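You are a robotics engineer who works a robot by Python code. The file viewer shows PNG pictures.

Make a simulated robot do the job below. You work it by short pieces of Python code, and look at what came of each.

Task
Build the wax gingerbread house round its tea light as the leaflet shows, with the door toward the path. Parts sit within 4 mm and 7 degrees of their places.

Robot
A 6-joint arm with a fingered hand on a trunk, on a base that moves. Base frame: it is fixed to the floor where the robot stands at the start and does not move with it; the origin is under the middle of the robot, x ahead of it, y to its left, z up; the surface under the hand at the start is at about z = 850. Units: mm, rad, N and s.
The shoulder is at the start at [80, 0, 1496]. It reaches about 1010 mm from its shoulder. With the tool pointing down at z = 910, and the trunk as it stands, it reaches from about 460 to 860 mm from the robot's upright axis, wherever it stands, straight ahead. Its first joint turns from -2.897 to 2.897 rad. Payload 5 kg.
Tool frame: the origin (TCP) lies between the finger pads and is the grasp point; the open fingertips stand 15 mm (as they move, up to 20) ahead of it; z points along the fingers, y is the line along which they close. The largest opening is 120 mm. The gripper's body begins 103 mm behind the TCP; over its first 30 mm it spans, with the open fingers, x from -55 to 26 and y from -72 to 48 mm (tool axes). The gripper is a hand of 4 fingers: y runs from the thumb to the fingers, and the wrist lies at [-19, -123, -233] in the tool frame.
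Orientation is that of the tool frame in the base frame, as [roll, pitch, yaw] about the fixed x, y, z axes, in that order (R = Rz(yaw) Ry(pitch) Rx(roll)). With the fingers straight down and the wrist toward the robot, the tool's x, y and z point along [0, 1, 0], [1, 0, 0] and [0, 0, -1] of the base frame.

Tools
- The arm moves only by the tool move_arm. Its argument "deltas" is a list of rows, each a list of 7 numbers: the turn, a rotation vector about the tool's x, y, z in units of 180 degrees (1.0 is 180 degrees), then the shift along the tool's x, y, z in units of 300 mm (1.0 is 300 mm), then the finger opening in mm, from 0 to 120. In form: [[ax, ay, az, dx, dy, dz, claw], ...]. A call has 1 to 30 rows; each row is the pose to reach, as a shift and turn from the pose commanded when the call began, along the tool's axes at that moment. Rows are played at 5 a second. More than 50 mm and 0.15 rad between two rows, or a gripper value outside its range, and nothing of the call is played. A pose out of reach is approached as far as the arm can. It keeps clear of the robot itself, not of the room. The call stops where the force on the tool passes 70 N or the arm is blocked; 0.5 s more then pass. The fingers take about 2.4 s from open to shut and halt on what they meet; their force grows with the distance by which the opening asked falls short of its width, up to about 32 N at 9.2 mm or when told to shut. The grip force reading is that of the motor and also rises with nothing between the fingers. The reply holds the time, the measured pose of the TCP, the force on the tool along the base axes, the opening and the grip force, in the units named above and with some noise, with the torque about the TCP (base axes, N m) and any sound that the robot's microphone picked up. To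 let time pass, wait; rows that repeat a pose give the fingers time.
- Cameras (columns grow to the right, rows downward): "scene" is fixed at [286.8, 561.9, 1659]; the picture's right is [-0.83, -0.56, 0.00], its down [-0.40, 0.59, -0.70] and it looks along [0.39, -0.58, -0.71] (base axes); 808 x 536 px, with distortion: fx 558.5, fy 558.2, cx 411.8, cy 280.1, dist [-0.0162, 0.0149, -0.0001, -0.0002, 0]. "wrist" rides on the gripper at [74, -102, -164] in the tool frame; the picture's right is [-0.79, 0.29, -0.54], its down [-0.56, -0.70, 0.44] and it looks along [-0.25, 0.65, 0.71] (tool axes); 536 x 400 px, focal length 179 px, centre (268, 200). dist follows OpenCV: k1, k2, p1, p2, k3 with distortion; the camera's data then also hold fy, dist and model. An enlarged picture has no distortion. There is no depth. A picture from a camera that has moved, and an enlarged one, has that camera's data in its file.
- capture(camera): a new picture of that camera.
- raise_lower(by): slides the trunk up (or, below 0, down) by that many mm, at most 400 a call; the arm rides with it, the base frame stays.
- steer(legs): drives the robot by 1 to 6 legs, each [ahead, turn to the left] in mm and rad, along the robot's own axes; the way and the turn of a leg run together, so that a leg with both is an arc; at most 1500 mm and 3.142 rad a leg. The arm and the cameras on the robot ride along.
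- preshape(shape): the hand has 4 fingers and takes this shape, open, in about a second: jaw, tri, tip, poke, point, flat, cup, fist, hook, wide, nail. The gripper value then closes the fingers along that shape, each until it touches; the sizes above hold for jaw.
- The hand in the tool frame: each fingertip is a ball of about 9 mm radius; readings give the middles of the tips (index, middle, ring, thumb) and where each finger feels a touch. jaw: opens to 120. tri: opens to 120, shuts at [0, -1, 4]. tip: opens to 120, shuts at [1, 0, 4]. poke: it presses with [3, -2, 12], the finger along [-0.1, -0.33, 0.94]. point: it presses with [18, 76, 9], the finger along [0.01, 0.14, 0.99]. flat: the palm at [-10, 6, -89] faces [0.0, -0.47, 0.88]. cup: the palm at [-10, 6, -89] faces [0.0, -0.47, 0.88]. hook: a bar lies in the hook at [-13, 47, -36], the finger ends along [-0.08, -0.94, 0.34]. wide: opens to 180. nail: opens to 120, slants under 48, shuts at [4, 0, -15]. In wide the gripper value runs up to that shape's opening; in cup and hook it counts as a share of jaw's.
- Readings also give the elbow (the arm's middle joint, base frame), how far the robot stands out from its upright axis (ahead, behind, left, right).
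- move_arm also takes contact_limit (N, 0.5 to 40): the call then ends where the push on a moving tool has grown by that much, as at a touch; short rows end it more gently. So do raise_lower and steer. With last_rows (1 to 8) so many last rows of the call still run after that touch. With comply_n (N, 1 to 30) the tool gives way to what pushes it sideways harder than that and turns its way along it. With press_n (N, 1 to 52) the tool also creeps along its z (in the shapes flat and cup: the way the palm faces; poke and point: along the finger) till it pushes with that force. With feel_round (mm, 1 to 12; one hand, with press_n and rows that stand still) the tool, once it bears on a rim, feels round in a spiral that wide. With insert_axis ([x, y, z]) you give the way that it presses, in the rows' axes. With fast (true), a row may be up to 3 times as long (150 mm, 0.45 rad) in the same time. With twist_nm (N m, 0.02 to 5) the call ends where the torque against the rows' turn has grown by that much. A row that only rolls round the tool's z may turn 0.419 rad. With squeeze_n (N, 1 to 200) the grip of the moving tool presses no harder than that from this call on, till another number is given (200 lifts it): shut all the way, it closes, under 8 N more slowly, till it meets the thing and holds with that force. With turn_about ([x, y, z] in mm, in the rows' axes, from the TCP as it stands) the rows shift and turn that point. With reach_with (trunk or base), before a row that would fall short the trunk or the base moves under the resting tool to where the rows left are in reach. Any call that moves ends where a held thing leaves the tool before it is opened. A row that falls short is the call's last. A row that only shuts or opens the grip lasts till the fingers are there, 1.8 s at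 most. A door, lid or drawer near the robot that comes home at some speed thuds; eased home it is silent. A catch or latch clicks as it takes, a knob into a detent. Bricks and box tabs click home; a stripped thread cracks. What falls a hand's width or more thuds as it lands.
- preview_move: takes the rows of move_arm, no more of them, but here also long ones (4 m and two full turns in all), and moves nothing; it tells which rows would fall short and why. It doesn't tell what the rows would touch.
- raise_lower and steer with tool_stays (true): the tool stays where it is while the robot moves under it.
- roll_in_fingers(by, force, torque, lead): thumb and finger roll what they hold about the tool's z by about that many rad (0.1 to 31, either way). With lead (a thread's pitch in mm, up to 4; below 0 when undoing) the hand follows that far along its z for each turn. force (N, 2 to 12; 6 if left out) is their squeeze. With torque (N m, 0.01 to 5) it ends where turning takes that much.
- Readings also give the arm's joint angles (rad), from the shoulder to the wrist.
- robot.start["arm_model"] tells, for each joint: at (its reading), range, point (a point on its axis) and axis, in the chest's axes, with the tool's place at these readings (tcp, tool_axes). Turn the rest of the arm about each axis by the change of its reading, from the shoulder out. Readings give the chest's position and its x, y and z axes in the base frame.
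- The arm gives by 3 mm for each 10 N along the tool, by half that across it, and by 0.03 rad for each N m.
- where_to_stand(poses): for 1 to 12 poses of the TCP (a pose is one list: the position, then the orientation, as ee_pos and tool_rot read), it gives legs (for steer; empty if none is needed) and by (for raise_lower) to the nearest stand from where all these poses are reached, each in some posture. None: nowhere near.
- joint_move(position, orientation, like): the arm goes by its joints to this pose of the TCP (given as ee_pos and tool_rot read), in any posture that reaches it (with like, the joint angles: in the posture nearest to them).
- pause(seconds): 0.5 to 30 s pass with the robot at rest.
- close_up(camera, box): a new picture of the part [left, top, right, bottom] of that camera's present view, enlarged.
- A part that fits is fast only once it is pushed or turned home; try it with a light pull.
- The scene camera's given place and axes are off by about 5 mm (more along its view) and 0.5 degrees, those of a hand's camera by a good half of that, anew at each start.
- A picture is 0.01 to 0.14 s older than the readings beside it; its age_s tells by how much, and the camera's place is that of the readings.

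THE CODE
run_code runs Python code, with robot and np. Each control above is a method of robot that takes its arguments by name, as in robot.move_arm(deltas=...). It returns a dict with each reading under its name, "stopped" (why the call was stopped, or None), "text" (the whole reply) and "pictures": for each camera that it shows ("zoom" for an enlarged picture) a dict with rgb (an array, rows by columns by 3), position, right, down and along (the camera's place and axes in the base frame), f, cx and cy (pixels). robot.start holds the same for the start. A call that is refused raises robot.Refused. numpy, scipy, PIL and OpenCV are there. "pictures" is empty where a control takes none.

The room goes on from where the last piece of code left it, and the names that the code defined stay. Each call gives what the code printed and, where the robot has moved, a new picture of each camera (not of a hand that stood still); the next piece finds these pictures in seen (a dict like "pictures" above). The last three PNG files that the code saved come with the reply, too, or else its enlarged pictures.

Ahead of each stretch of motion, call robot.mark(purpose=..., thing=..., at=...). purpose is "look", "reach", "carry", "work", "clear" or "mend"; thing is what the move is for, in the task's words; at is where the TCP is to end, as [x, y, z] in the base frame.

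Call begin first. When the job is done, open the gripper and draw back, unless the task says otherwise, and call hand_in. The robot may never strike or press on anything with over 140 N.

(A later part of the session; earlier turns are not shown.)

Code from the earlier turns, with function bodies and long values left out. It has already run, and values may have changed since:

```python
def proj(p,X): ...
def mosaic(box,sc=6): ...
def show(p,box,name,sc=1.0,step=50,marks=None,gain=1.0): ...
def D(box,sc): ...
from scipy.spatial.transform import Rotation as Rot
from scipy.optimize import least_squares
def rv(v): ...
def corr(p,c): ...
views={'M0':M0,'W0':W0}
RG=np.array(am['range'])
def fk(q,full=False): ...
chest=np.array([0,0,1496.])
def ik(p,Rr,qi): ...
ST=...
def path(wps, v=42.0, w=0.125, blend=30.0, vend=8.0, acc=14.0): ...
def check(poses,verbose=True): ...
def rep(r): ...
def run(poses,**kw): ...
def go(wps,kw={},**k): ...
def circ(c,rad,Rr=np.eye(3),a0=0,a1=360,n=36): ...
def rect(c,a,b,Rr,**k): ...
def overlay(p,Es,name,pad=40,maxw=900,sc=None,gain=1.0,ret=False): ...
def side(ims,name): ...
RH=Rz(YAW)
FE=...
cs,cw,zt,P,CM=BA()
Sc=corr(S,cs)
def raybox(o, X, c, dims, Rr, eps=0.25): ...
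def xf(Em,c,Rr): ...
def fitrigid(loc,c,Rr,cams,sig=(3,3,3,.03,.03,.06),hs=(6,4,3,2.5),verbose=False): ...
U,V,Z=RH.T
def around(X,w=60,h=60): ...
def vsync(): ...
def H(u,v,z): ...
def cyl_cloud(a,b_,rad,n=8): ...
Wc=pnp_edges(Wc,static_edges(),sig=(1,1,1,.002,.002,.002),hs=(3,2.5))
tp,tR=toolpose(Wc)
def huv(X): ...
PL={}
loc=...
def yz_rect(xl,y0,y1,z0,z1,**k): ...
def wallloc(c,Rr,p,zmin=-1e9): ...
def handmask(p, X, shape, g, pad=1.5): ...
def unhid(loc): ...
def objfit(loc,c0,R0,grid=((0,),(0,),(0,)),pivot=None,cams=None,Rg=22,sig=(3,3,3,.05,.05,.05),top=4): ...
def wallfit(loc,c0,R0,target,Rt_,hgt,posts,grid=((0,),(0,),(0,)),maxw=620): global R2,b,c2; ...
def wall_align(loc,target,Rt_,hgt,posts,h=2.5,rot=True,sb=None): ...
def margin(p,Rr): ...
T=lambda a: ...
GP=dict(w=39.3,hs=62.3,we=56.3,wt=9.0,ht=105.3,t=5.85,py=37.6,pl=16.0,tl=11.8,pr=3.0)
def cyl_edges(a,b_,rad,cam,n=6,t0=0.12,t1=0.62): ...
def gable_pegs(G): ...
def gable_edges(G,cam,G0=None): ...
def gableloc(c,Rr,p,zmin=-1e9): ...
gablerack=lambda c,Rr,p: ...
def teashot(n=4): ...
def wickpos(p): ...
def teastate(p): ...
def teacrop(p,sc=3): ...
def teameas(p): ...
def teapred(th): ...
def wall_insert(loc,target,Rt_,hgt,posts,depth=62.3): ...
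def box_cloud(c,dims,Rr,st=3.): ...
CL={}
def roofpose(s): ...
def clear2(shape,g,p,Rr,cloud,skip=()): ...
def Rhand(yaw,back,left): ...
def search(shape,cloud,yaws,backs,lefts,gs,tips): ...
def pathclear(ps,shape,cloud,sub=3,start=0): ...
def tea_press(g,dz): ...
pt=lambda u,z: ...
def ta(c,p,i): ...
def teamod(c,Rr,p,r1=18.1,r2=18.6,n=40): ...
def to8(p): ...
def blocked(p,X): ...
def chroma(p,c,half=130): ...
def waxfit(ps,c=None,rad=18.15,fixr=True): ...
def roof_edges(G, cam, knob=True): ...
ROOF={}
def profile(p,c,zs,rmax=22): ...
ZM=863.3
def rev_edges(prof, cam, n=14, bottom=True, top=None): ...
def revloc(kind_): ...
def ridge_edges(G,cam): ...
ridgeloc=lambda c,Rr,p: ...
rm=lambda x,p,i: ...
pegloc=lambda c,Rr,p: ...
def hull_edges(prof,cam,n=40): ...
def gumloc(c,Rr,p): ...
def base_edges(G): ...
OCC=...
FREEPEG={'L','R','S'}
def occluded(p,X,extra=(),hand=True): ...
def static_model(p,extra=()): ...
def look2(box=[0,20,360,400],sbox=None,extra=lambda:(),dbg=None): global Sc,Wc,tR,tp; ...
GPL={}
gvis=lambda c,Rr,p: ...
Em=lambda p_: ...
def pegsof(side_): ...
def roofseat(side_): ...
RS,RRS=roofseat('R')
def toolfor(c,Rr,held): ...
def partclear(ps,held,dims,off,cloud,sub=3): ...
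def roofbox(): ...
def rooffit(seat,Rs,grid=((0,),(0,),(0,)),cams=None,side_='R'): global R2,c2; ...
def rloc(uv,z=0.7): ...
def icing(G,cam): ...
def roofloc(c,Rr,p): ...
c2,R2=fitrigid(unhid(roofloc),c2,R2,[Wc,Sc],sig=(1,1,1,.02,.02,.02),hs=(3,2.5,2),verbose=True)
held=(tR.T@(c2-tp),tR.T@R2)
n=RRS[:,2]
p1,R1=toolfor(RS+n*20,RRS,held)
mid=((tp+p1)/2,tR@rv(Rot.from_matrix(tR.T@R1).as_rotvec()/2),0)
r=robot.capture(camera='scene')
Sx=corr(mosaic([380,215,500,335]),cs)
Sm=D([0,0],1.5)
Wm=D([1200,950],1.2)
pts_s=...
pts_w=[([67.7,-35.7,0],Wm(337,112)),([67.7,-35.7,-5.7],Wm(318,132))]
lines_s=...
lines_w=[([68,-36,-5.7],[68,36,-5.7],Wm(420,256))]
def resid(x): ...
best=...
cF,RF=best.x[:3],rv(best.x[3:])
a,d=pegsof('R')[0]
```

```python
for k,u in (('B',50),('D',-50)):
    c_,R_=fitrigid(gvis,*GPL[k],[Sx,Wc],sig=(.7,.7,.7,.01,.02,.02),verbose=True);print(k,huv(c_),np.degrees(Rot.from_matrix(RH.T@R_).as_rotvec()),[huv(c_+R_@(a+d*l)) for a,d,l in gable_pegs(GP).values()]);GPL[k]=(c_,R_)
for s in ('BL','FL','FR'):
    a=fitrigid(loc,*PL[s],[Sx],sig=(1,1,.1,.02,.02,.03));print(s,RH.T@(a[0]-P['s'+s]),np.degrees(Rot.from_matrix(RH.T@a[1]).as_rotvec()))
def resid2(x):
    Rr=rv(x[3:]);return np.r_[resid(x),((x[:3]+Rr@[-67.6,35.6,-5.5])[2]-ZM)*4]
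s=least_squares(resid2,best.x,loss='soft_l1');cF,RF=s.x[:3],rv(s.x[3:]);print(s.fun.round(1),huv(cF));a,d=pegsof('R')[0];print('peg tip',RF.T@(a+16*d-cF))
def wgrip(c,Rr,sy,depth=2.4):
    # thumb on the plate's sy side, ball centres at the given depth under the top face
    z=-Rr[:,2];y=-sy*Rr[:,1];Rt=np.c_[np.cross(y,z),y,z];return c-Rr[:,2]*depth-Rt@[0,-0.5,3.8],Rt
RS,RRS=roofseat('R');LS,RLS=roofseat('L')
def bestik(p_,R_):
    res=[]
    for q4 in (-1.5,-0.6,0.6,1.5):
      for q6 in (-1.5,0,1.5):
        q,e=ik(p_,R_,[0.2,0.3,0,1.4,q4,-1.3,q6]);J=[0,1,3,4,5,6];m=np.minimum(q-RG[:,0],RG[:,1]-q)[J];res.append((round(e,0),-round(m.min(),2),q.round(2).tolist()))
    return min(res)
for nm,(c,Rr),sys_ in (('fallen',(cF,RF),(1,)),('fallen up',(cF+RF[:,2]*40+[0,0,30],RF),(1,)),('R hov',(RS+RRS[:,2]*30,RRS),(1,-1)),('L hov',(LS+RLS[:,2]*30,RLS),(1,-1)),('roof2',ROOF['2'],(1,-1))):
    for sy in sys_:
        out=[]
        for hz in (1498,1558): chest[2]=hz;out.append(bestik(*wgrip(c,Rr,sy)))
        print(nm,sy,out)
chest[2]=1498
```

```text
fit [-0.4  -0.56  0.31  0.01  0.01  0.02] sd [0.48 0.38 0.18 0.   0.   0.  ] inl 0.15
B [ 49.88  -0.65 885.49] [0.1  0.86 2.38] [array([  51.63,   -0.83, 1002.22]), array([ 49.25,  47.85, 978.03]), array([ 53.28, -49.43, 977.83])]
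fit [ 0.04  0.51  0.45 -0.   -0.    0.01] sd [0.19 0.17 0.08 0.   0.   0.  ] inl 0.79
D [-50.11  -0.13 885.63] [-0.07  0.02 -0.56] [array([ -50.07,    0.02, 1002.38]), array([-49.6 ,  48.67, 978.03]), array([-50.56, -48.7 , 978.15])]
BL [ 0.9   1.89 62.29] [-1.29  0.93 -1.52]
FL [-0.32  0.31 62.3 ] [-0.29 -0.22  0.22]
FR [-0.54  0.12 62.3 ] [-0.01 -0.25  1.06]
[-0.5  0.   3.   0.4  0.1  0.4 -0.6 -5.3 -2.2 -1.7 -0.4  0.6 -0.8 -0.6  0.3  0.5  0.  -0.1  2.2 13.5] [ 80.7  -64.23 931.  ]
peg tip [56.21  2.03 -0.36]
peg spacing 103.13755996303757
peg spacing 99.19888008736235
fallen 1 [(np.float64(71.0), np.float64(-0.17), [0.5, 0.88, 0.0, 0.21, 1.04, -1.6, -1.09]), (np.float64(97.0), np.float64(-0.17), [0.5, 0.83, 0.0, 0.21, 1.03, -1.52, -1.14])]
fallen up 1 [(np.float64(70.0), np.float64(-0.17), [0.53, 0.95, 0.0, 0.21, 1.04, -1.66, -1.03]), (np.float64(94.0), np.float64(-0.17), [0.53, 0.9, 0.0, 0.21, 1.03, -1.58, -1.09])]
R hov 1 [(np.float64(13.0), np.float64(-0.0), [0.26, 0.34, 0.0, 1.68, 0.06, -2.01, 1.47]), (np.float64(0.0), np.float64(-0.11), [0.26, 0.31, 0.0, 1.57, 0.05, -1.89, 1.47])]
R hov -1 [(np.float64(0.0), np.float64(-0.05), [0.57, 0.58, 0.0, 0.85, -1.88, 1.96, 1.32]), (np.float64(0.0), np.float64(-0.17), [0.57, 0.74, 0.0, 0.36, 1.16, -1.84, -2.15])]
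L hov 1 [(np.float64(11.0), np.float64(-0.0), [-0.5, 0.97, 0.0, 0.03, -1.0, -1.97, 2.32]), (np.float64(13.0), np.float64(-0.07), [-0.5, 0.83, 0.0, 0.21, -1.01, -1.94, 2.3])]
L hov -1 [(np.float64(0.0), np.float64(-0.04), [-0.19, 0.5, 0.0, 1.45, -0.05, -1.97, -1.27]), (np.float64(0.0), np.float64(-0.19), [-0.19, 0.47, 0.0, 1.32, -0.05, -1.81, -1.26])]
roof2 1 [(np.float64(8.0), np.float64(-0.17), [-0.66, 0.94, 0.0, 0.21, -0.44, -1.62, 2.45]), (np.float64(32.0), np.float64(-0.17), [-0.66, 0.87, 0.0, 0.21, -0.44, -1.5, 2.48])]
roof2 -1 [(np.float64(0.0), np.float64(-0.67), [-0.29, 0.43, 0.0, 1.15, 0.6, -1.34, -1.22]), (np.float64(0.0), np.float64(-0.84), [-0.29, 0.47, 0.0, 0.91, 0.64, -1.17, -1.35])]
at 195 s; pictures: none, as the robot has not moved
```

```python
def gv2(c,Rr,p):
    Em=gableloc(c,Rr,p);X=Em[:,:3]@Rr.T+c;hid=handmask(p,X,'tri',0,3)
    for bc,dm,R_ in OCC[:6]+OCC[13:20]: hid|=raybox(p['position'],X,bc,dm,R_,eps=0.5)
    return Em[~hid]
cg,Rg_=objfit(gv2,H(50,0,zt),RH,((-4,-2,0,2),(-2,0,2),(-2,0,2)),cams=[Sx,Wc],Rg=14,sig=(2,2,2,.03,.03,.03))
print(huv(cg),np.degrees(Rot.from_matrix(RH.T@Rg_).as_rotvec()),[huv(cg+Rg_@(a+d*l)) for a,d,l in gable_pegs(GP).values()],[huv(cg+Rg_@[0,y,0]) for y in (39,-39)])
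side([overlay(p_,[xf(gv2(cg,Rg_,p_),cg,Rg_)]+[xf(loc(*PL[s],p_),*PL[s]) for s in ('BL','BR')],'a.png',maxw=650,pad=20,ret=True,gain=1.2) for p_ in (Wc,Sx)],'a.png')
for hz in (1400,1350,1300,1250,1200):
    chest[2]=hz;o=bestik(*wgrip(cF,RF,1));print(hz,o,bestik(*wgrip(cF+RF[:,2]*60,RF,1)),fk(np.array(o[2]),True)[2][3]+chest)
for hz in (1510,1525,1540):
    chest[2]=hz;print(hz,[ik(*wgrip(RS+RRS[:,2]*d,RRS,-1),[0.57,0.74,0,0.5,1.16,-1.84,-2.15]) for d in (0,25)])
chest[2]=1498
```

```text
fit [ 0.    0.01 -0.    0.    0.    0.  ] sd [0.11 0.15 0.08 0.   0.   0.  ] inl 0.80
[ 49.88  -0.91 887.31] [1.83 3.8  0.04] [array([  57.63,   -4.63, 1003.75]), array([ 56.03,  44.8 , 981.07]), array([ 56.  , -52.51, 977.97])] [array([ 49.9 ,  38.07, 888.55]), array([ 49.87, -39.89, 886.07])]
1400 (np.float64(33.0), np.float64(-0.17), [0.5, 0.98, 0.0, 0.21, 1.07, -1.73, -0.98]) (np.float64(54.0), np.float64(-0.17), [0.54, 1.05, 0.0, 0.21, 1.06, -1.75, -0.95]) [ 395.52 -172.22 1205.47]
1350 (np.float64(16.0), np.float64(-0.17), [0.5, 1.04, 0.0, 0.21, 1.09, -1.79, -0.93]) (np.float64(39.0), np.float64(-0.17), [0.54, 1.1, 0.0, 0.21, 1.08, -1.8, -0.89]) [ 405.19 -177.5  1177.39]
1300 (np.float64(0.0), np.float64(-0.16), [0.5, 1.1, 0.0, 0.21, 1.11, -1.85, -0.87]) (np.float64(26.0), np.float64(-0.15), [0.53, 1.16, 0.0, 0.21, 1.1, -1.86, -0.83]) [ 413.7  -182.14 1149.93]
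1250 (np.float64(0.0), np.float64(-0.04), [0.5, 0.97, 0.0, 0.63, 1.2, -1.97, -0.58]) (np.float64(15.0), np.float64(-0.1), [0.53, 1.22, 0.0, 0.21, 1.13, -1.9, -0.77]) [ 393.79 -171.27 1051.88]
1200 (np.float64(4.0), np.float64(-0.0), [0.5, 0.97, 0.0, 0.77, 1.27, -2.01, -0.43]) (np.float64(6.0), np.float64(-0.06), [0.53, 1.28, 0.0, 0.21, 1.15, -1.95, -0.71]) [ 393.79 -171.27 1001.88]
1510 [(array([ 0.54,  0.6 ,  0.  ,  0.72,  1.23, -1.89, -1.93]), np.float64(2.1519429633060774e-13)), (array([ 0.56,  0.6 ,  0.  ,  0.78,  1.24, -1.93, -1.88]), np.float64(2.863926484332521e-13))]
1525 [(array([ 0.54,  0.63,  0.  ,  0.61,  1.21, -1.86, -2.  ]), np.float64(1.8373605195217285e-13)), (array([ 0.56,  0.62,  0.  ,  0.68,  1.22, -1.91, -1.94]), np.float64(2.9302040362643627e-13))]
1540 [(array([ 0.54,  0.69,  0.  ,  0.45,  1.18, -1.83, -2.1 ]), np.float64(4.91768547505077e-13)), (array([ 0.56,  0.66,  0.  ,  0.57,  1.2 , -1.88, -2.02]), np.float64(1.6109325488282848e-13))]
at 195 s; pictures: a.png
```

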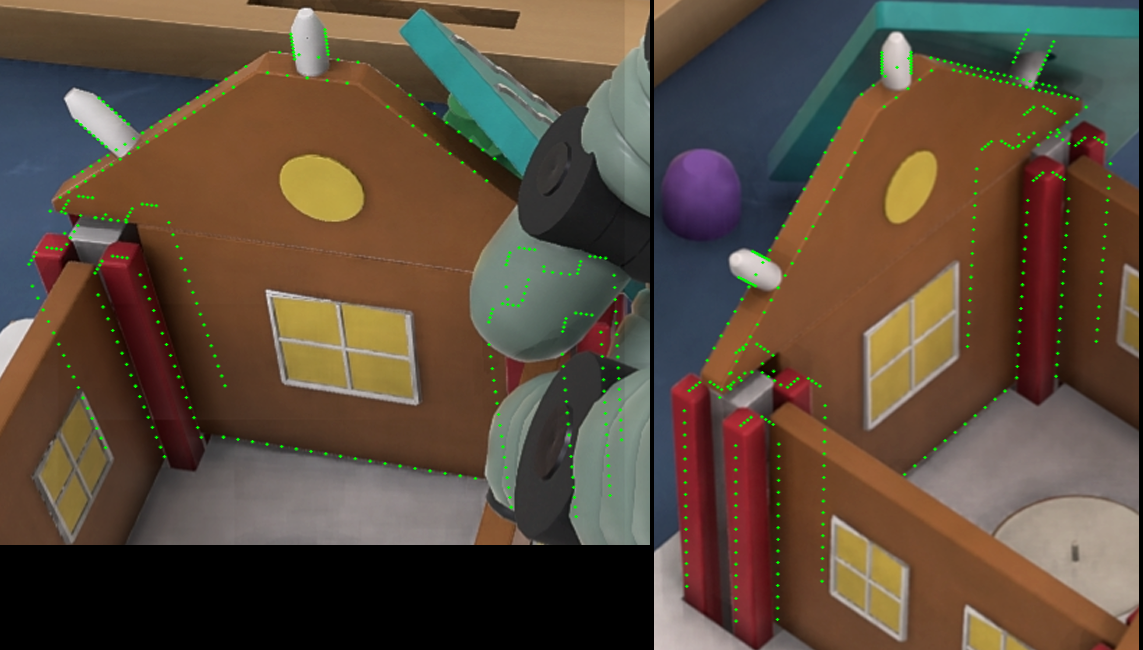

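```python
import inspect
from PIL import Image
r=robot.capture(camera='scene');p=r['pictures']['scene'];Image.fromarray(p['rgb']).resize((1616,1072),Image.LANCZOS).save('s.png')
print(r['text'][:100])
print(proj(Sx,H(50,-50,940)) if 'Sx' in globals() else None)
r=robot.capture(camera='wrist');p=r['pictures']['wrist'];Image.fromarray(p['rgb']).resize((1072,800),Image.LANCZOS).save('w.png')
Image.fromarray(Sx['rgb']).save('sx.png');print(Sx['rgb'].shape)
```

```text
taken
[[395.15 319.89]]
(720, 720, 3)
at 195 s; pictures: s.png, w.png, sx.png
```

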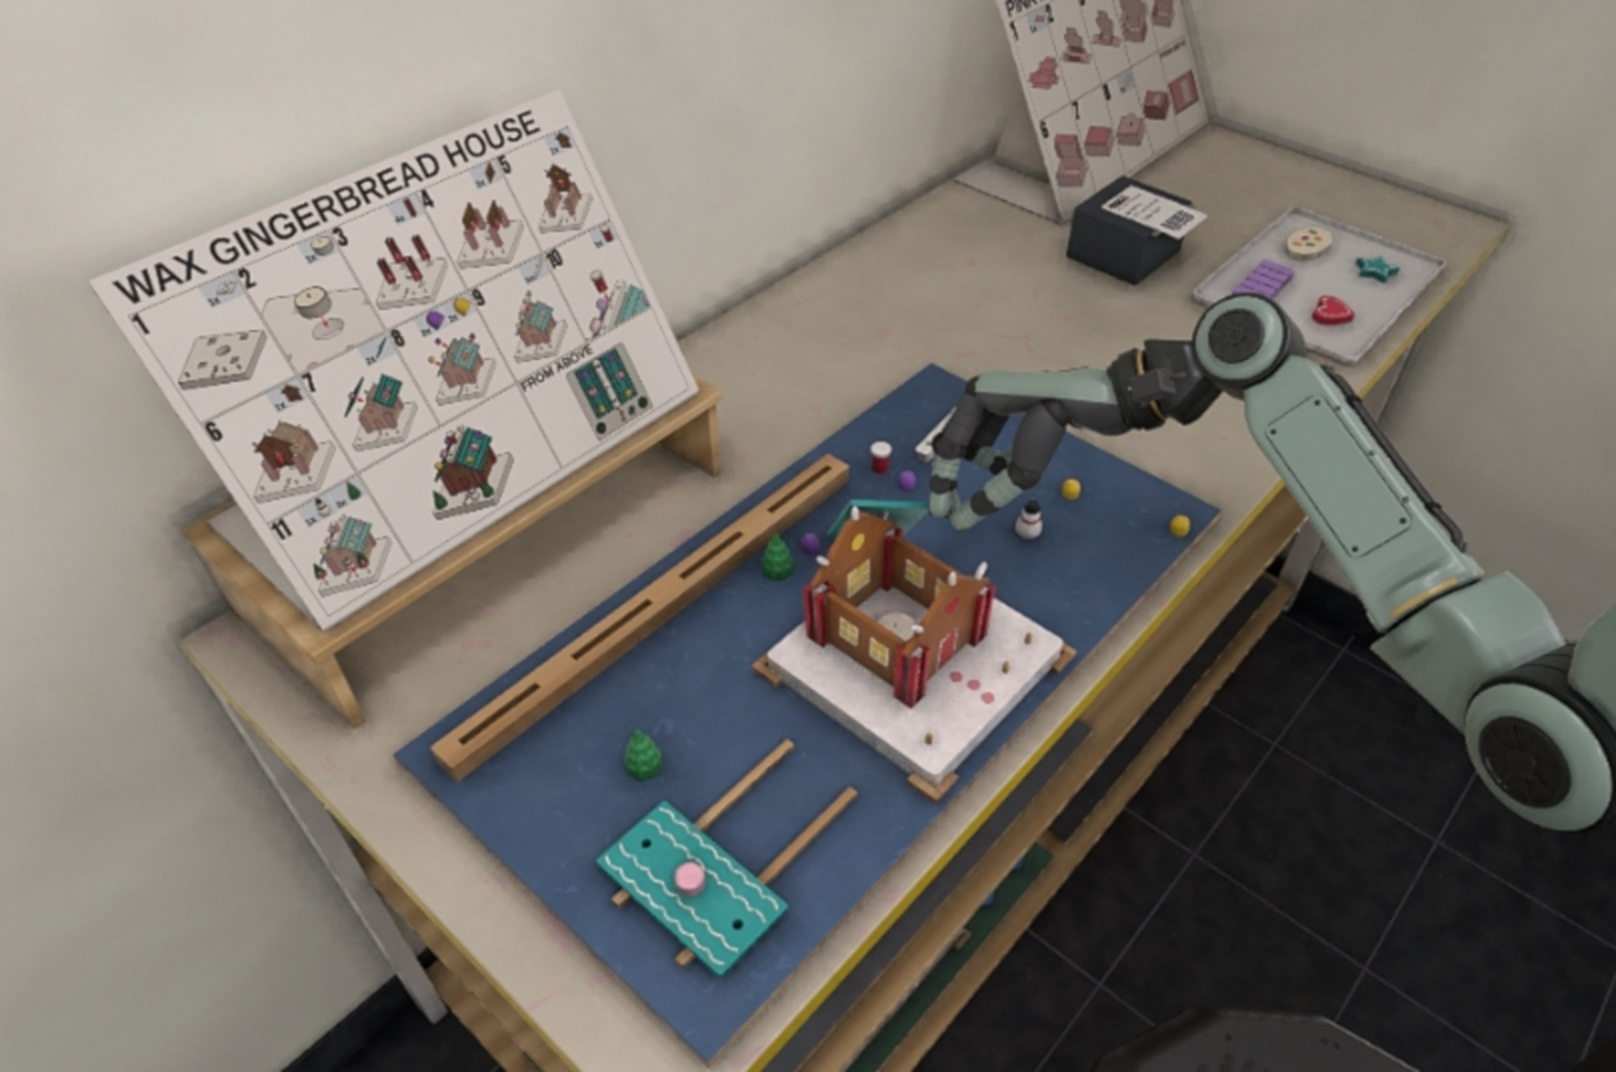

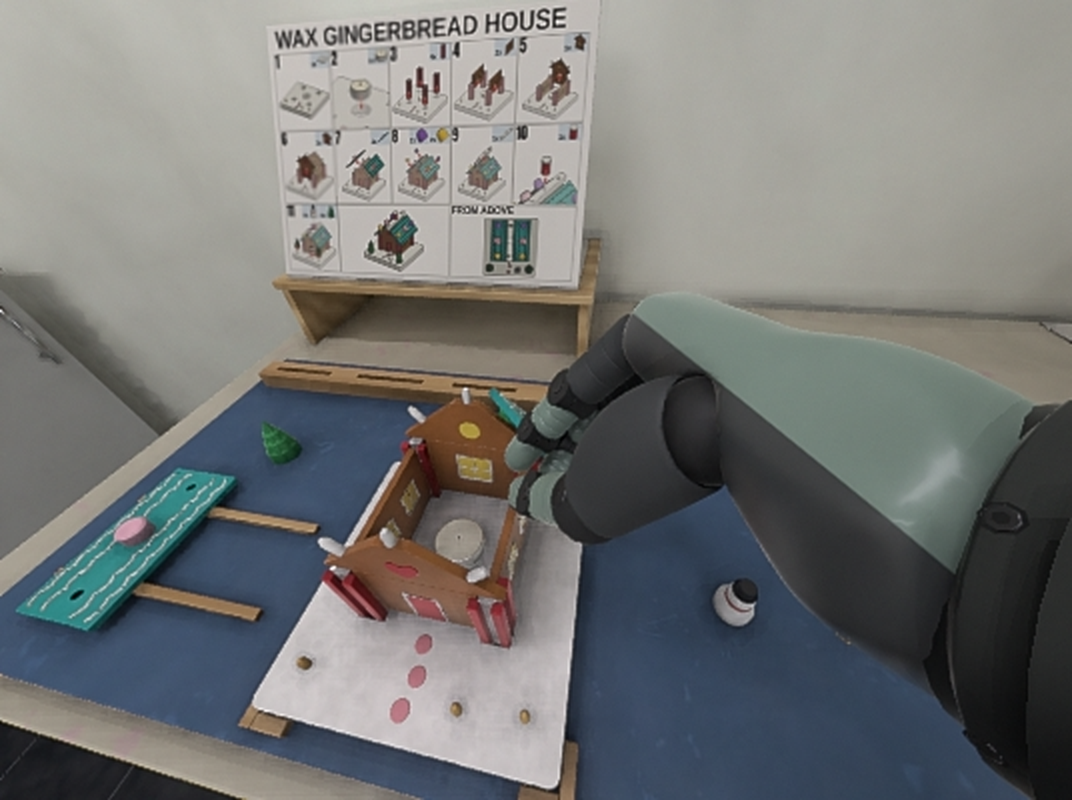

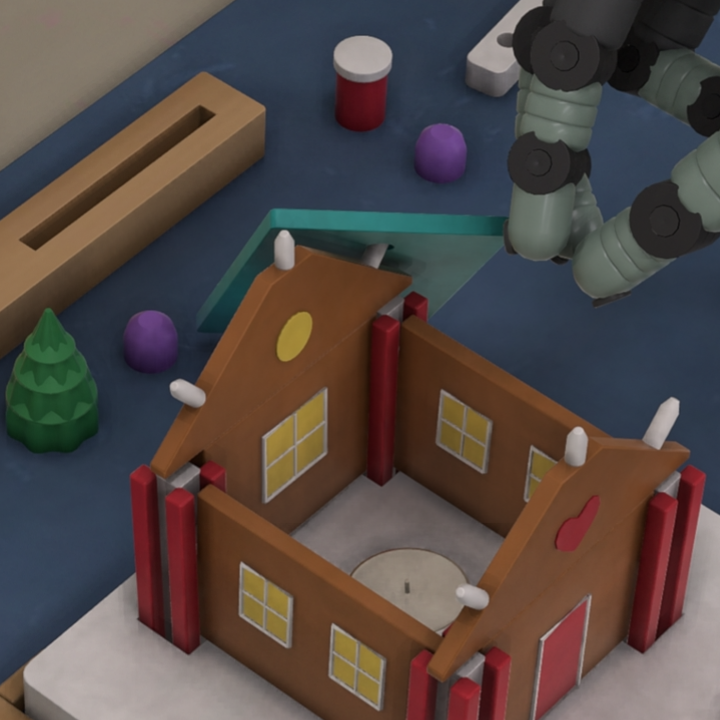

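```python
print(RG)
print(huv(cF),RH.T@RF)
ch0=chest.copy()
def wgrip2(c,Rr,sy,depth,off=0,phi=0):
    p_,R_=wgrip(c+Rr[:,0]*off,Rr,sy,depth)
    dR=rv(Rr[:,1]*np.radians(phi));pv=c+Rr[:,0]*off-Rr[:,2]*depth
    return pv+dR@(p_-pv),dR@R_
for off,phi in ((0,0),(15,0),(15,8),(20,12)):
    pg_,Rg2=wgrip2(cF,RF,1,2.85,off,phi)
    print('off',off,'phi',phi,huv(pg_),RH.T@Rg2[:,2])
    for cz in (1400,1350,1300,1250,1200):
        chest[2]=cz
        print('  ',cz,bestik(pg_,Rg2),bestik(pg_+RF[:,2]*22+Z*12,Rg2)[:2],bestik(pg_+RF[:,2]*35+Z*25,Rg2)[:2])
chest[:]=ch0
```

```text
[[-2.86  2.86]
 [-1.15  2.16]
 [ 0.    0.  ]
 [ 0.03  2.57]
 [-2.86  2.86]
 [-2.01  2.01]
 [-3.    3.  ]]
[ 80.7  -64.23 931.  ] [[-0.46 -0.68  0.57]
 [ 0.29 -0.72 -0.63]
 [ 0.84 -0.13  0.53]]
off 0 phi 0 [ 81.58 -64.48 931.56] [-0.57  0.63 -0.53]
   1400 (np.float64(33.0), np.float64(-0.17), [0.5, 0.98, 0.0, 0.21, 1.07, -1.73, -0.98]) (np.float64(36.0), np.float64(-0.17)) (np.float64(36.0), np.float64(-0.17))
   1350 (np.float64(16.0), np.float64(-0.17), [0.5, 1.04, 0.0, 0.21, 1.09, -1.79, -0.93]) (np.float64(20.0), np.float64(-0.17)) (np.float64(21.0), np.float64(-0.17))
   1300 (np.float64(0.0), np.float64(-0.16), [0.5, 1.1, 0.0, 0.21, 1.11, -1.85, -0.87]) (np.float64(6.0), np.float64(-0.14)) (np.float64(8.0), np.float64(-0.13))
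   1250 (np.float64(0.0), np.float64(-0.04), [0.5, 0.97, 0.0, 0.63, 1.2, -1.97, -0.58]) (np.float64(0.0), np.float64(-0.04)) (np.float64(0.0), np.float64(-0.04))
   1200 (np.float64(4.0), np.float64(-0.0), [0.5, 0.97, 0.0, 0.78, 1.27, -2.01, -0.43]) (np.float64(5.0), np.float64(-0.0)) (np.float64(5.0), np.float64(-0.0))
off 15 phi 0 [ 74.69 -60.2  944.18] [-0.57  0.63 -0.53]
   1400 (np.float64(23.0), np.float64(-0.17), [0.5, 0.99, 0.0, 0.21, 1.08, -1.75, -0.97]) (np.float64(26.0), np.float64(-0.17)) (np.float64(27.0), np.float64(-0.17))
   1350 (np.float64(6.0), np.float64(-0.17), [0.5, 1.05, 0.0, 0.21, 1.09, -1.81, -0.91]) (np.float64(10.0), np.float64(-0.17)) (np.float64(12.0), np.float64(-0.16))
   1300 (np.float64(0.0), np.float64(-0.07), [0.49, 0.95, 0.0, 0.56, 1.17, -1.93, -0.67]) (np.float64(0.0), np.float64(-0.08)) (np.float64(0.0), np.float64(-0.09))
   1250 (np.float64(0.0), np.float64(-0.01), [0.49, 0.92, 0.0, 0.76, 1.24, -2.0, -0.5]) (np.float64(0.0), np.float64(-0.01)) (np.float64(0.0), np.float64(-0.0))
   1200 (np.float64(10.0), np.float64(-0.0), [0.49, 0.93, 0.0, 0.88, 1.3, -2.01, -0.36]) (np.float64(13.0), np.float64(-0.0)) (np.float64(15.0), np.float64(-0.0))
off 15 phi 8 [ 74.43 -60.02 944.61] [-0.5   0.59 -0.64]
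   1400 (np.float64(1.0), np.float64(-0.17), [0.49, 1.01, 0.0, 0.21, 1.03, -1.71, -1.04]) (np.float64(5.0), np.float64(-0.17)) (np.float64(6.0), np.float64(-0.17))
   1350 (np.float64(0.0), np.float64(-0.14), [0.49, 0.86, 0.0, 0.67, 1.09, -1.86, -0.76]) (np.float64(0.0), np.float64(-0.14)) (np.float64(0.0), np.float64(-0.13))
   1300 (np.float64(0.0), np.float64(-0.07), [0.49, 0.85, 0.0, 0.85, 1.14, -1.94, -0.61]) (np.float64(0.0), np.float64(-0.06)) (np.float64(0.0), np.float64(-0.05))
   1250 (np.float64(0.0), np.float64(-0.02), [0.49, 0.86, 0.0, 0.97, 1.19, -1.99, -0.48]) (np.float64(0.0), np.float64(-0.01)) (np.float64(0.0), np.float64(-0.0))
   1200 (np.float64(8.0), np.float64(-0.0), [0.49, 0.89, 0.0, 1.05, 1.24, -2.01, -0.36]) (np.float64(11.0), np.float64(-0.0)) (np.float64(14.0), np.float64(-0.0))
off 20 phi 12 [ 71.98 -58.49 949.01] [-0.46  0.56 -0.69]
   1400 (np.float64(0.0), np.float64(-0.22), [0.48, 0.83, 0.0, 0.64, 1.04, -1.79, -0.87]) (np.float64(0.0), np.float64(-0.21)) (np.float64(0.0), np.float64(-0.19))
   1350 (np.float64(0.0), np.float64(-0.13), [0.48, 0.8, 0.0, 0.85, 1.08, -1.88, -0.71]) (np.float64(0.0), np.float64(-0.12)) (np.float64(0.0), np.float64(-0.1))
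   1300 (np.float64(0.0), np.float64(-0.07), [0.48, 0.8, 0.0, 0.98, 1.12, -1.94, -0.58]) (np.float64(0.0), np.float64(-0.05)) (np.float64(0.0), np.float64(-0.04))
   1250 (np.float64(0.0), np.float64(-0.02), [0.48, 0.83, 0.0, 1.08, 1.17, -1.99, -0.45]) (np.float64(0.0), np.float64(-0.0)) (np.float64(2.0), np.float64(-0.0))
   1200 (np.float64(9.0), np.float64(-0.0), [0.48, 0.87, 0.0, 1.14, 1.22, -2.01, -0.35]) (np.float64(12.0), np.float64(-0.0)) (np.float64(15.0), np.float64(-0.0))
at 195 s; pictures: none, as the robot has not moved
```

```python
print({k:(huv(v[0]),np.degrees(Rot.from_matrix(RH.T@v[1]).as_rotvec())) for k,v in GPL.items()})
GPL['B']=(H(50.2,-0.05,zt),RH@rv(np.radians([0,0,1.0])))
RS,RRS=roofseat('R');LS,RLS=roofseat('L');print(huv(RS),RH.T@RRS,huv(LS),RH.T@RLS)
flip=np.diag([-1.,-1,1])
for off,phi in ((20,8),(18,9)):
    pg_,Rg2=wgrip2(cF,RF,1,2.85,off,phi)
    held_=(Rg2.T@(cF-pg_),Rg2.T@RF)
    ps_,Rs_=toolfor(RS,RRS@flip,held_)
    print('off',off,'phi',phi,huv(pg_),RH.T@Rg2[:,2],'seat',huv(ps_),RH.T@Rs_[:,2])
    for cz in (1540,1500,1450,1400,1380,1360,1340):
        chest[2]=cz
        print('  ',cz,[float(x) for x in bestik(pg_,Rg2)[:2]],bestik(pg_,Rg2)[2][3],bestik(pg_+RF[:,2]*35+Z*15,Rg2)[2][3],'seat',bestik(ps_,Rs_),[float(x) for x in bestik(ps_+RRS[:,2]*35,Rs_)[:2]])
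chest[:]=ch0
print(FE.keys(),CL.keys(),OCC if len(str(OCC))<600 else len(OCC),FREEPEG,PL.keys() if hasattr(PL,'keys') else len(PL))
```

```text
{'B': (array([ 49.88,  -0.65, 885.49]), array([0.1 , 0.86, 2.38])), 'D': (array([-50.11,  -0.13, 885.63]), array([-0.07,  0.02, -0.56]))}
peg spacing 101.33430658280066
peg spacing 99.23638522749681
[  0.23 -42.1  969.99] [[ 1.    0.    0.  ]
 [-0.    0.77 -0.64]
 [-0.01  0.64  0.77]] [ -0.07  42.02 969.94] [[ 1.   -0.    0.  ]
 [-0.    0.77  0.64]
 [-0.   -0.64  0.77]]
off 20 phi 8 [ 72.13 -58.59 948.81] [-0.5   0.59 -0.64] seat [-20.3  -42.3  971.11] [ 0.14  0.64 -0.76]
   1540 [52.0, -0.17] 0.21 0.21 seat (np.float64(0.0), np.float64(-0.17), [0.58, 0.45, 0.0, 0.88, -1.88, 1.83, 1.15]) [0.0, -0.12]
   1500 [35.0, -0.17] 0.21 0.21 seat (np.float64(0.0), np.float64(-0.13), [0.58, 0.41, 0.0, 1.07, -1.84, 1.87, 1.29]) [0.0, -0.08]
   1450 [16.0, -0.17] 0.21 0.21 seat (np.float64(0.0), np.float64(-0.09), [0.58, 0.39, 0.0, 1.24, -1.78, 1.91, 1.46]) [0.0, -0.05]
   1400 [0.0, -0.25] 0.38 0.21 seat (np.float64(0.0), np.float64(-0.07), [0.58, 0.39, 0.0, 1.39, -1.73, 1.94, 1.61]) [0.0, -0.02]
   1380 [0.0, -0.19] 0.56 0.27 seat (np.float64(0.0), np.float64(-0.06), [0.58, 0.4, 0.0, 1.43, -1.71, 1.95, 1.67]) [0.0, -0.02]
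   1360 [0.0, -0.15] 0.67 0.49 seat (np.float64(0.0), np.float64(-0.05), [0.58, 0.41, 0.0, 1.48, -1.69, 1.95, 1.72]) [0.0, -0.01]
   1340 [0.0, -0.11] 0.75 0.6 seat (np.float64(0.0), np.float64(-0.05), [0.58, 0.42, 0.0, 1.52, -1.67, 1.96, 1.78]) [0.0, -0.01]
off 18 phi 9 [ 73.01 -59.14 947.18] [-0.49  0.58 -0.65] seat [-18.36 -42.29 971.09] [ 0.15  0.63 -0.76]
   1540 [51.0, -0.17] 0.21 0.21 seat (np.float64(0.0), np.float64(-0.18), [0.58, 0.44, 0.0, 0.89, -1.87, 1.82, 1.14]) [0.0, -0.13]
   1500 [34.0, -0.17] 0.21 0.21 seat (np.float64(0.0), np.float64(-0.14), [0.58, 0.4, 0.0, 1.08, -1.83, 1.86, 1.29]) [0.0, -0.09]
   1450 [14.0, -0.17] 0.21 0.21 seat (np.float64(0.0), np.float64(-0.11), [0.58, 0.38, 0.0, 1.25, -1.78, 1.9, 1.45]) [0.0, -0.06]
   1400 [0.0, -0.24] 0.43 0.21 seat (np.float64(0.0), np.float64(-0.08), [0.58, 0.39, 0.0, 1.39, -1.73, 1.93, 1.6]) [0.0, -0.04]
   1380 [0.0, -0.19] 0.59 0.36 seat (np.float64(0.0), np.float64(-0.07), [0.58, 0.39, 0.0, 1.44, -1.71, 1.94, 1.66]) [0.0, -0.03]
   1360 [0.0, -0.15] 0.69 0.53 seat (np.float64(0.0), np.float64(-0.06), [0.58, 0.4, 0.0, 1.49, -1.69, 1.94, 1.71]) [0.0, -0.02]
   1340 [0.0, -0.12] 0.77 0.63 seat (np.float64(0.0), np.float64(-0.06), [0.58, 0.41, 0.0, 1.53, -1.67, 1.95, 1.77]) [0.0, -0.02]
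dict_keys(['dot1', 'dot2', 'dot3', 'h2b', 'h2f', 'rh1', 'rh2']) dict_keys(['posts', 'walls', 'gB', 'gD', 'base', 'pegs', 'roofL', 'roofR']) 21 {'L', 'R', 'S'} dict_keys(['BL', 'BR', 'FL', 'FR'])
at 195 s; pictures: none, as the robot has not moved
```

```python
D_=128
pg_,Rg2=wgrip2(cF,RF,1,2.85,20,8)
pre=pg_+RF[:,2]*34+Z*14
FC=np.vstack([box_cloud(cF-RF[:,2]*2.85,[136.25,72,5.7],RF),cyl_cloud(cF,cF+RF[:,2]*12,11)])
cloud=np.vstack([FC]+[CL[k] for k in ('posts','walls','gB','gD')])
vsync()
wps=[(tp-tR[:,2]*45-U*4,tR,14),(pre+Z*D_,Rg2,94)]
ps=path(wps,v=40,blend=25);check(ps);print(pathclear(ps,'tri',cloud))
print([clear2('tri',94,pre+Z*d,Rg2,cloud) for d in (128,90,60,30,0)])
print([clear2('tri',94,pre+(pg_-pre)*t,Rg2,cloud) for t in (0.25,.5,.75,1)])
w,_=check(ps,False)
if w<1 and min(pathclear(ps,'tri',cloud))>4:
    robot.mark(purpose='mend',thing='roof half leaning behind the house',at=pre.tolist())
    r=run(ps)
    r=robot.raise_lower(by=-D_);ST['p']=ST['p']-Z*D_;chest[2]=r['chest position'][2];rep(r);print(r['chest position'],r['fingertips'])
```

```text
rows 12 ikerr 0.00 maxdq 0.20 margin 0.16 [ 0.51  1.01  0.    0.42  1.06 -1.83 -0.87]
[10.9, 22.9, 39.1, 48.3, 57.6, 67.8, 77.8, 87.2, 96.2, 105.1, 112.3, 117.0]
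[(118.8, 8), (85.8, 8), (63.4, 8), (47.3, 8), (33.1, 0)]
[(24.4, 0), (16.8, 8), (11.3, 8), (10.1, 8)]
t 197.7 pos [674.9, -103.1, 1105.2] err [-0.4 -1.4 -3.5] [-0.24  0.15 -0.34] F [-0.5, 0.3, 0.5] T [0.0, -0.03, -0.01] open 47.1 gf 0.0 
   | joints allow a turn about the tool's z of: [1.222, 0.0]
t 200.2 pos [675.4, -102.6, 978.7] err [ 0.1 -0.9 -2. ] [-0.24  0.15 -0.34] F [-0.6, -0.4, -0.1] T [-0.02, -0.02, 0.02] open 94.7 gf 0.2 
[-1.0, -0.5, 1370.5] [[11.3, 56.2, 4.8], [-11.2, 55.1, 5.1], [-33.1, -8.4, -64.8], [-0.1, -57.5, 3.2]]
at 200 s; pictures: scene, wrist
```

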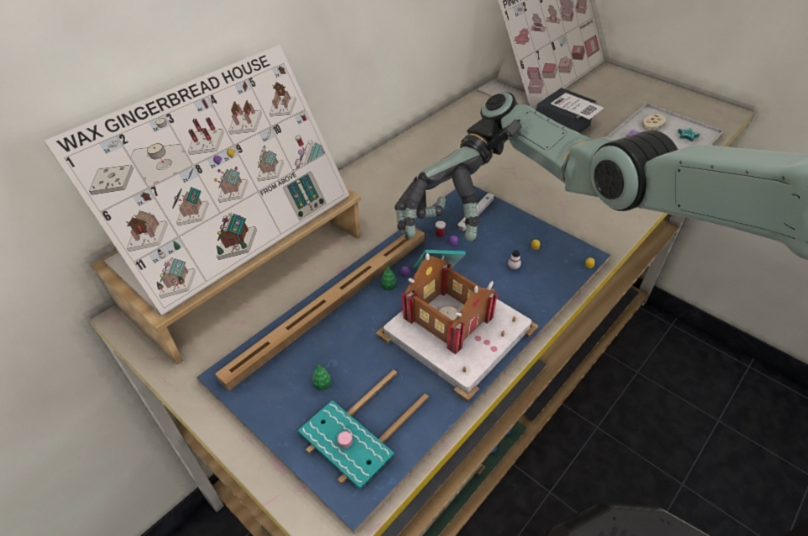

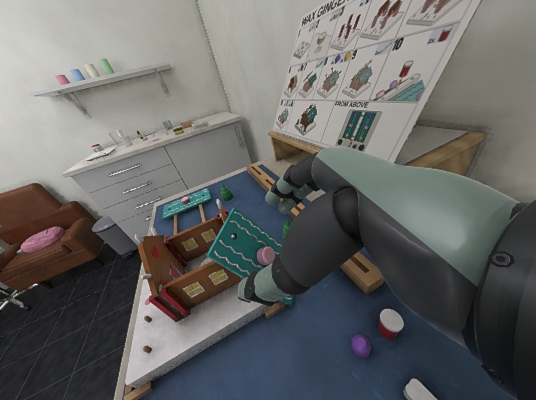

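```python
sb=around(H(50,-30,930),120,120)
fb=lambda:[(cF-RF[:,2]*2.85,[146,82,12],RF)]
look2([110,160,350,400],sb,extra=fb,dbg='dbg.png')
def lcF(c,Rr,p):
    Em=unhid(roofloc)(c,Rr,p)
    if len(Em)==0: return Em
    return Em
c3,R3=objfit(lcF,cF,RF,((-4,0,4),(-4,0,4),(0,)),cams=[Wc],Rg=24)
print(huv(c3),RH.T@R3,RF.T@(c3-cF),np.degrees(Rot.from_matrix(RF.T@R3).as_rotvec()))
side([overlay(p_,[xf(lcF(c3,R3,p_),c3,R3)],'a.png',maxw=700,pad=30,ret=True) for p_ in (Wc,Sc)],'a.png')
```

```text
fit [-0.53  0.02  0.36 -0.   -0.   -0.  ] sd [0.22 0.11 0.43 0.   0.   0.  ] inl 0.84
W57 feat ['dot3', 'h2f'] 307 tool [ 91.58 -81.73 981.61] - ee [-0.14 -0.69  2.91]
fit [ 0.  0. -0.  0. -0.  0.] sd [0.06 0.26 0.24 0.   0.   0.  ] inl 0.73
[ 81.59 -63.75 931.54] [[-0.46 -0.68  0.57]
 [ 0.28 -0.72 -0.63]
 [ 0.84 -0.13  0.53]] [ 0.19 -1.03  0.48] [0.34 0.01 0.19]
at 200 s; pictures: dbg.png, a.png
```

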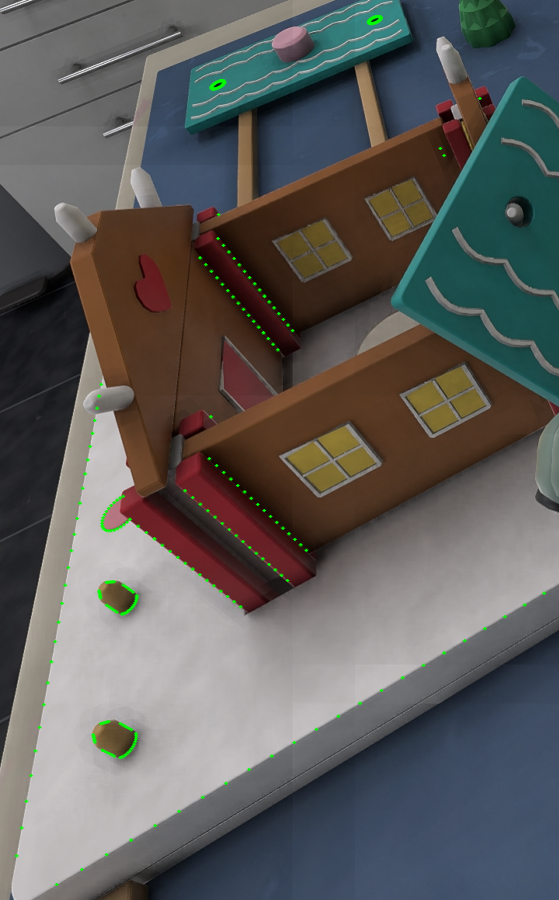

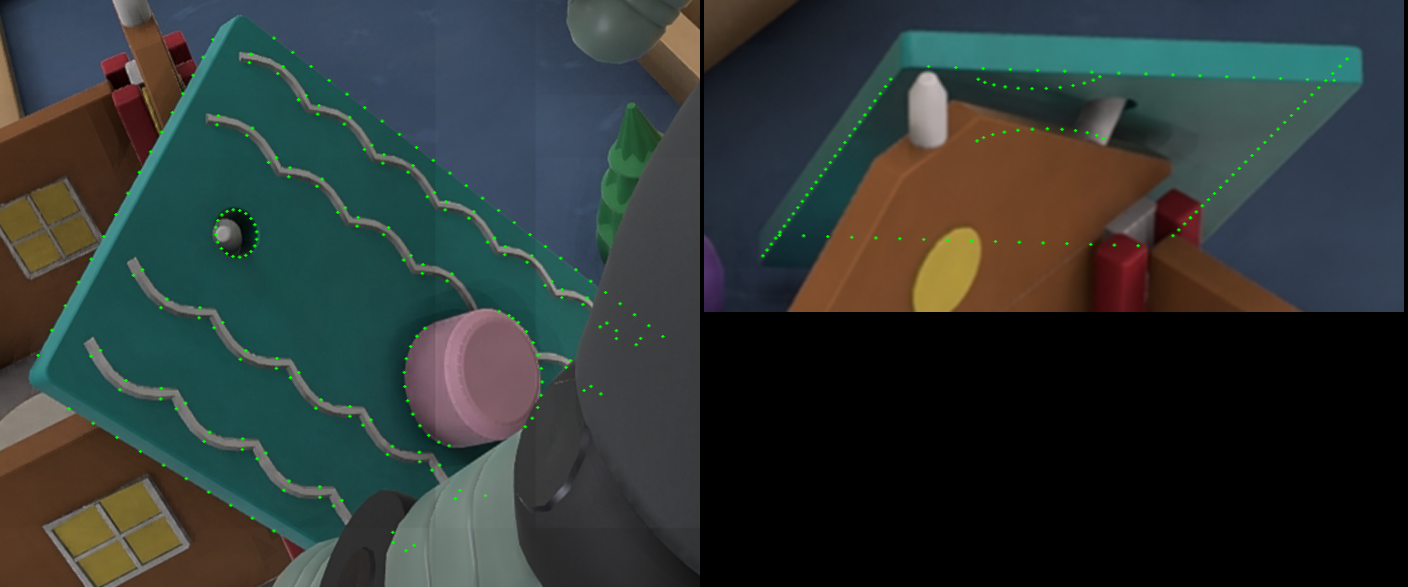

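```python
cF,RF=c3,R3
pg_,Rg2=wgrip2(cF,RF,1,2.85,20,8)
vsync()
robot.mark(purpose='mend',thing='roof half leaning behind the house',at=pg_.tolist())
r=go([(pg_+RF[:,2]*14,Rg2,94),(pg_,Rg2,94)],v=16,blend=8,vend=6,acc=8)
look2([110,160,350,400],sb,extra=fb)
c3,R3=objfit(lcF,cF,RF,cams=[Wc],Rg=12)
print('plate moved',RF.T@(c3-cF),np.degrees(Rot.from_matrix(RF.T@R3).as_rotvec()))
print('tips in plate frame',[(R3.T@(tp+tR@np.array(f)-c3)).round(1) for f in np.array(r['fingertips'])[[0,1,3]]])
side([overlay(p_,[xf(lcF(c3,R3,p_),c3,R3)],'a.png',maxw=700,pad=120,ret=True) for p_ in (Wc,Sc)],'a.png')
```

```text
t 201.6 pos [659.1, -77.8, 946.1] err [-0.7 -0.3 -3.2] [ 0.03 -0.33  0.37] F [0.1, -0.1, 0.2] T [0.04, 0.03, -0.03] open 94.7 gf 0.1 
   | joints allow a turn about the tool's z of: [1.222, 0.0]
fit [-1.12  0.35 -0.26  0.   -0.   -0.  ] sd [0.18 0.09 0.36 0.   0.   0.  ] inl 0.81
W58 feat ['dot3'] 303 tool [ 72.52 -58.15 948.41] - ee [0.28 0.33 2.31]
fit [-0. -0.  0.  0.  0. -0.] sd [0.07 0.23 0.18 0.   0.   0.  ] inl 0.66
plate moved [-0.08  0.13 -0.11] [ 0.1   0.13 -0.11]
tips in plate frame [array([ 30.9, -56.3,  -6.2]), array([  8.6, -55.3,  -3.4]), array([19.1, 57.3, -2.6])]
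at 202 s; pictures: scene, wrist, a.png
```

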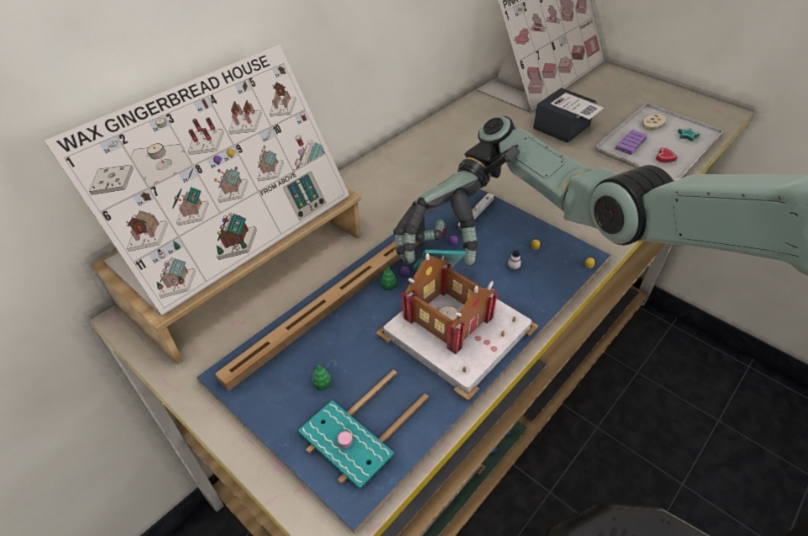

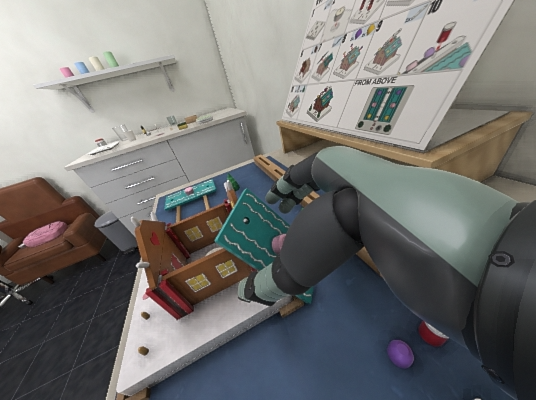

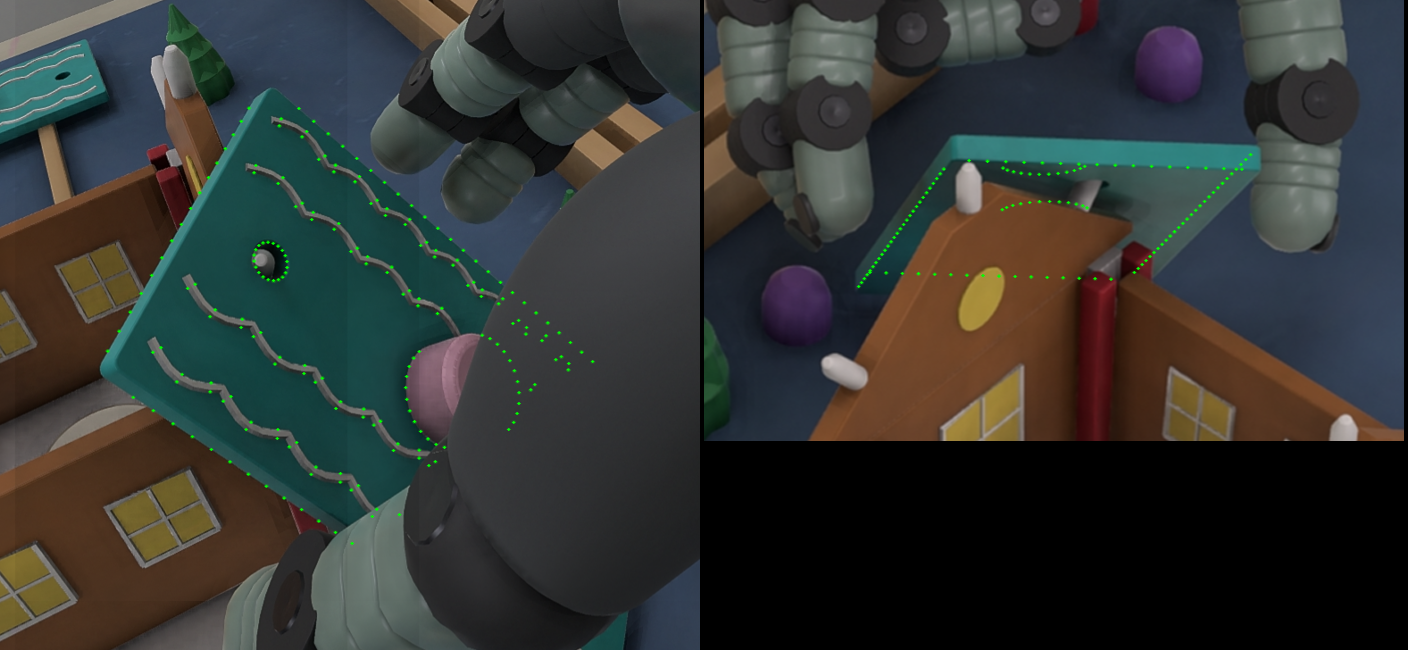

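```python
vsync()
r=run([(tp.copy(),tR.copy(),60)],squeeze_n=7)
print(r['fingertips'])
look2([110,160,350,400],sb,extra=fb)
c3,R3=objfit(lcF,cF,RF,((-3,0,3),(-3,0,3),(0,)),cams=[Wc],Rg=12)
print('plate moved',RF.T@(c3-cF),np.degrees(Rot.from_matrix(RF.T@R3).as_rotvec()))
print('tips in plate frame',[(R3.T@(tp+tR@np.array(f)-c3)).round(1) for f in np.array(r['fingertips'])[[0,1,3]]])
side([overlay(p_,[xf(lcF(c3,R3,p_),c3,R3)],'a.png',maxw=700,pad=120,ret=True) for p_ in (Wc,Sc)],'a.png')
```

```text
t 203.1 pos [659.0, -77.7, 945.8] err [-0.4 -0.2 -2.6] [ 0.01 -0.27 -0.04] F [-0.9, -0.2, 0.6] T [-0.01, 0.03, 0.01] open 66.8 gf 6.9 
   | mean force: [0.24, -0.09, -0.07]
   | touch: [[12.1, 35.1, 4.5], [-11.6, 34.0, 5.0], -, [0.4, -36.5, 2.5]]
   | joints allow a turn about the tool's z of: [1.222, 0.0]
[[12.9, 40.9, 4.3], [-10.5, 42.3, 4.9], [-33.2, -7.3, -70.7], [0.0, -45.2, 3.2]]
fit [-1.24  0.44 -0.08 -0.   -0.   -0.  ] sd [0.18 0.09 0.34 0.   0.   0.  ] inl 0.79
W59 feat ['dot3'] 305 tool [ 72.45 -58.06 947.95] - ee [0.32 0.33 2.15]
fit [-0. -0.  0. -0.  0.  0.] sd [0.08 0.25 0.19 0.   0.   0.  ] inl 0.74
plate moved [-0.14  0.98  0.27] [ 0.28 -0.29 -0.32]
tips in plate frame [array([ 32.3, -41.7,  -6.7]), array([  9.1, -43.3,  -3.9]), array([18.9, 44.3, -3.7])]
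at 203 s; pictures: scene, wrist, a.png
```

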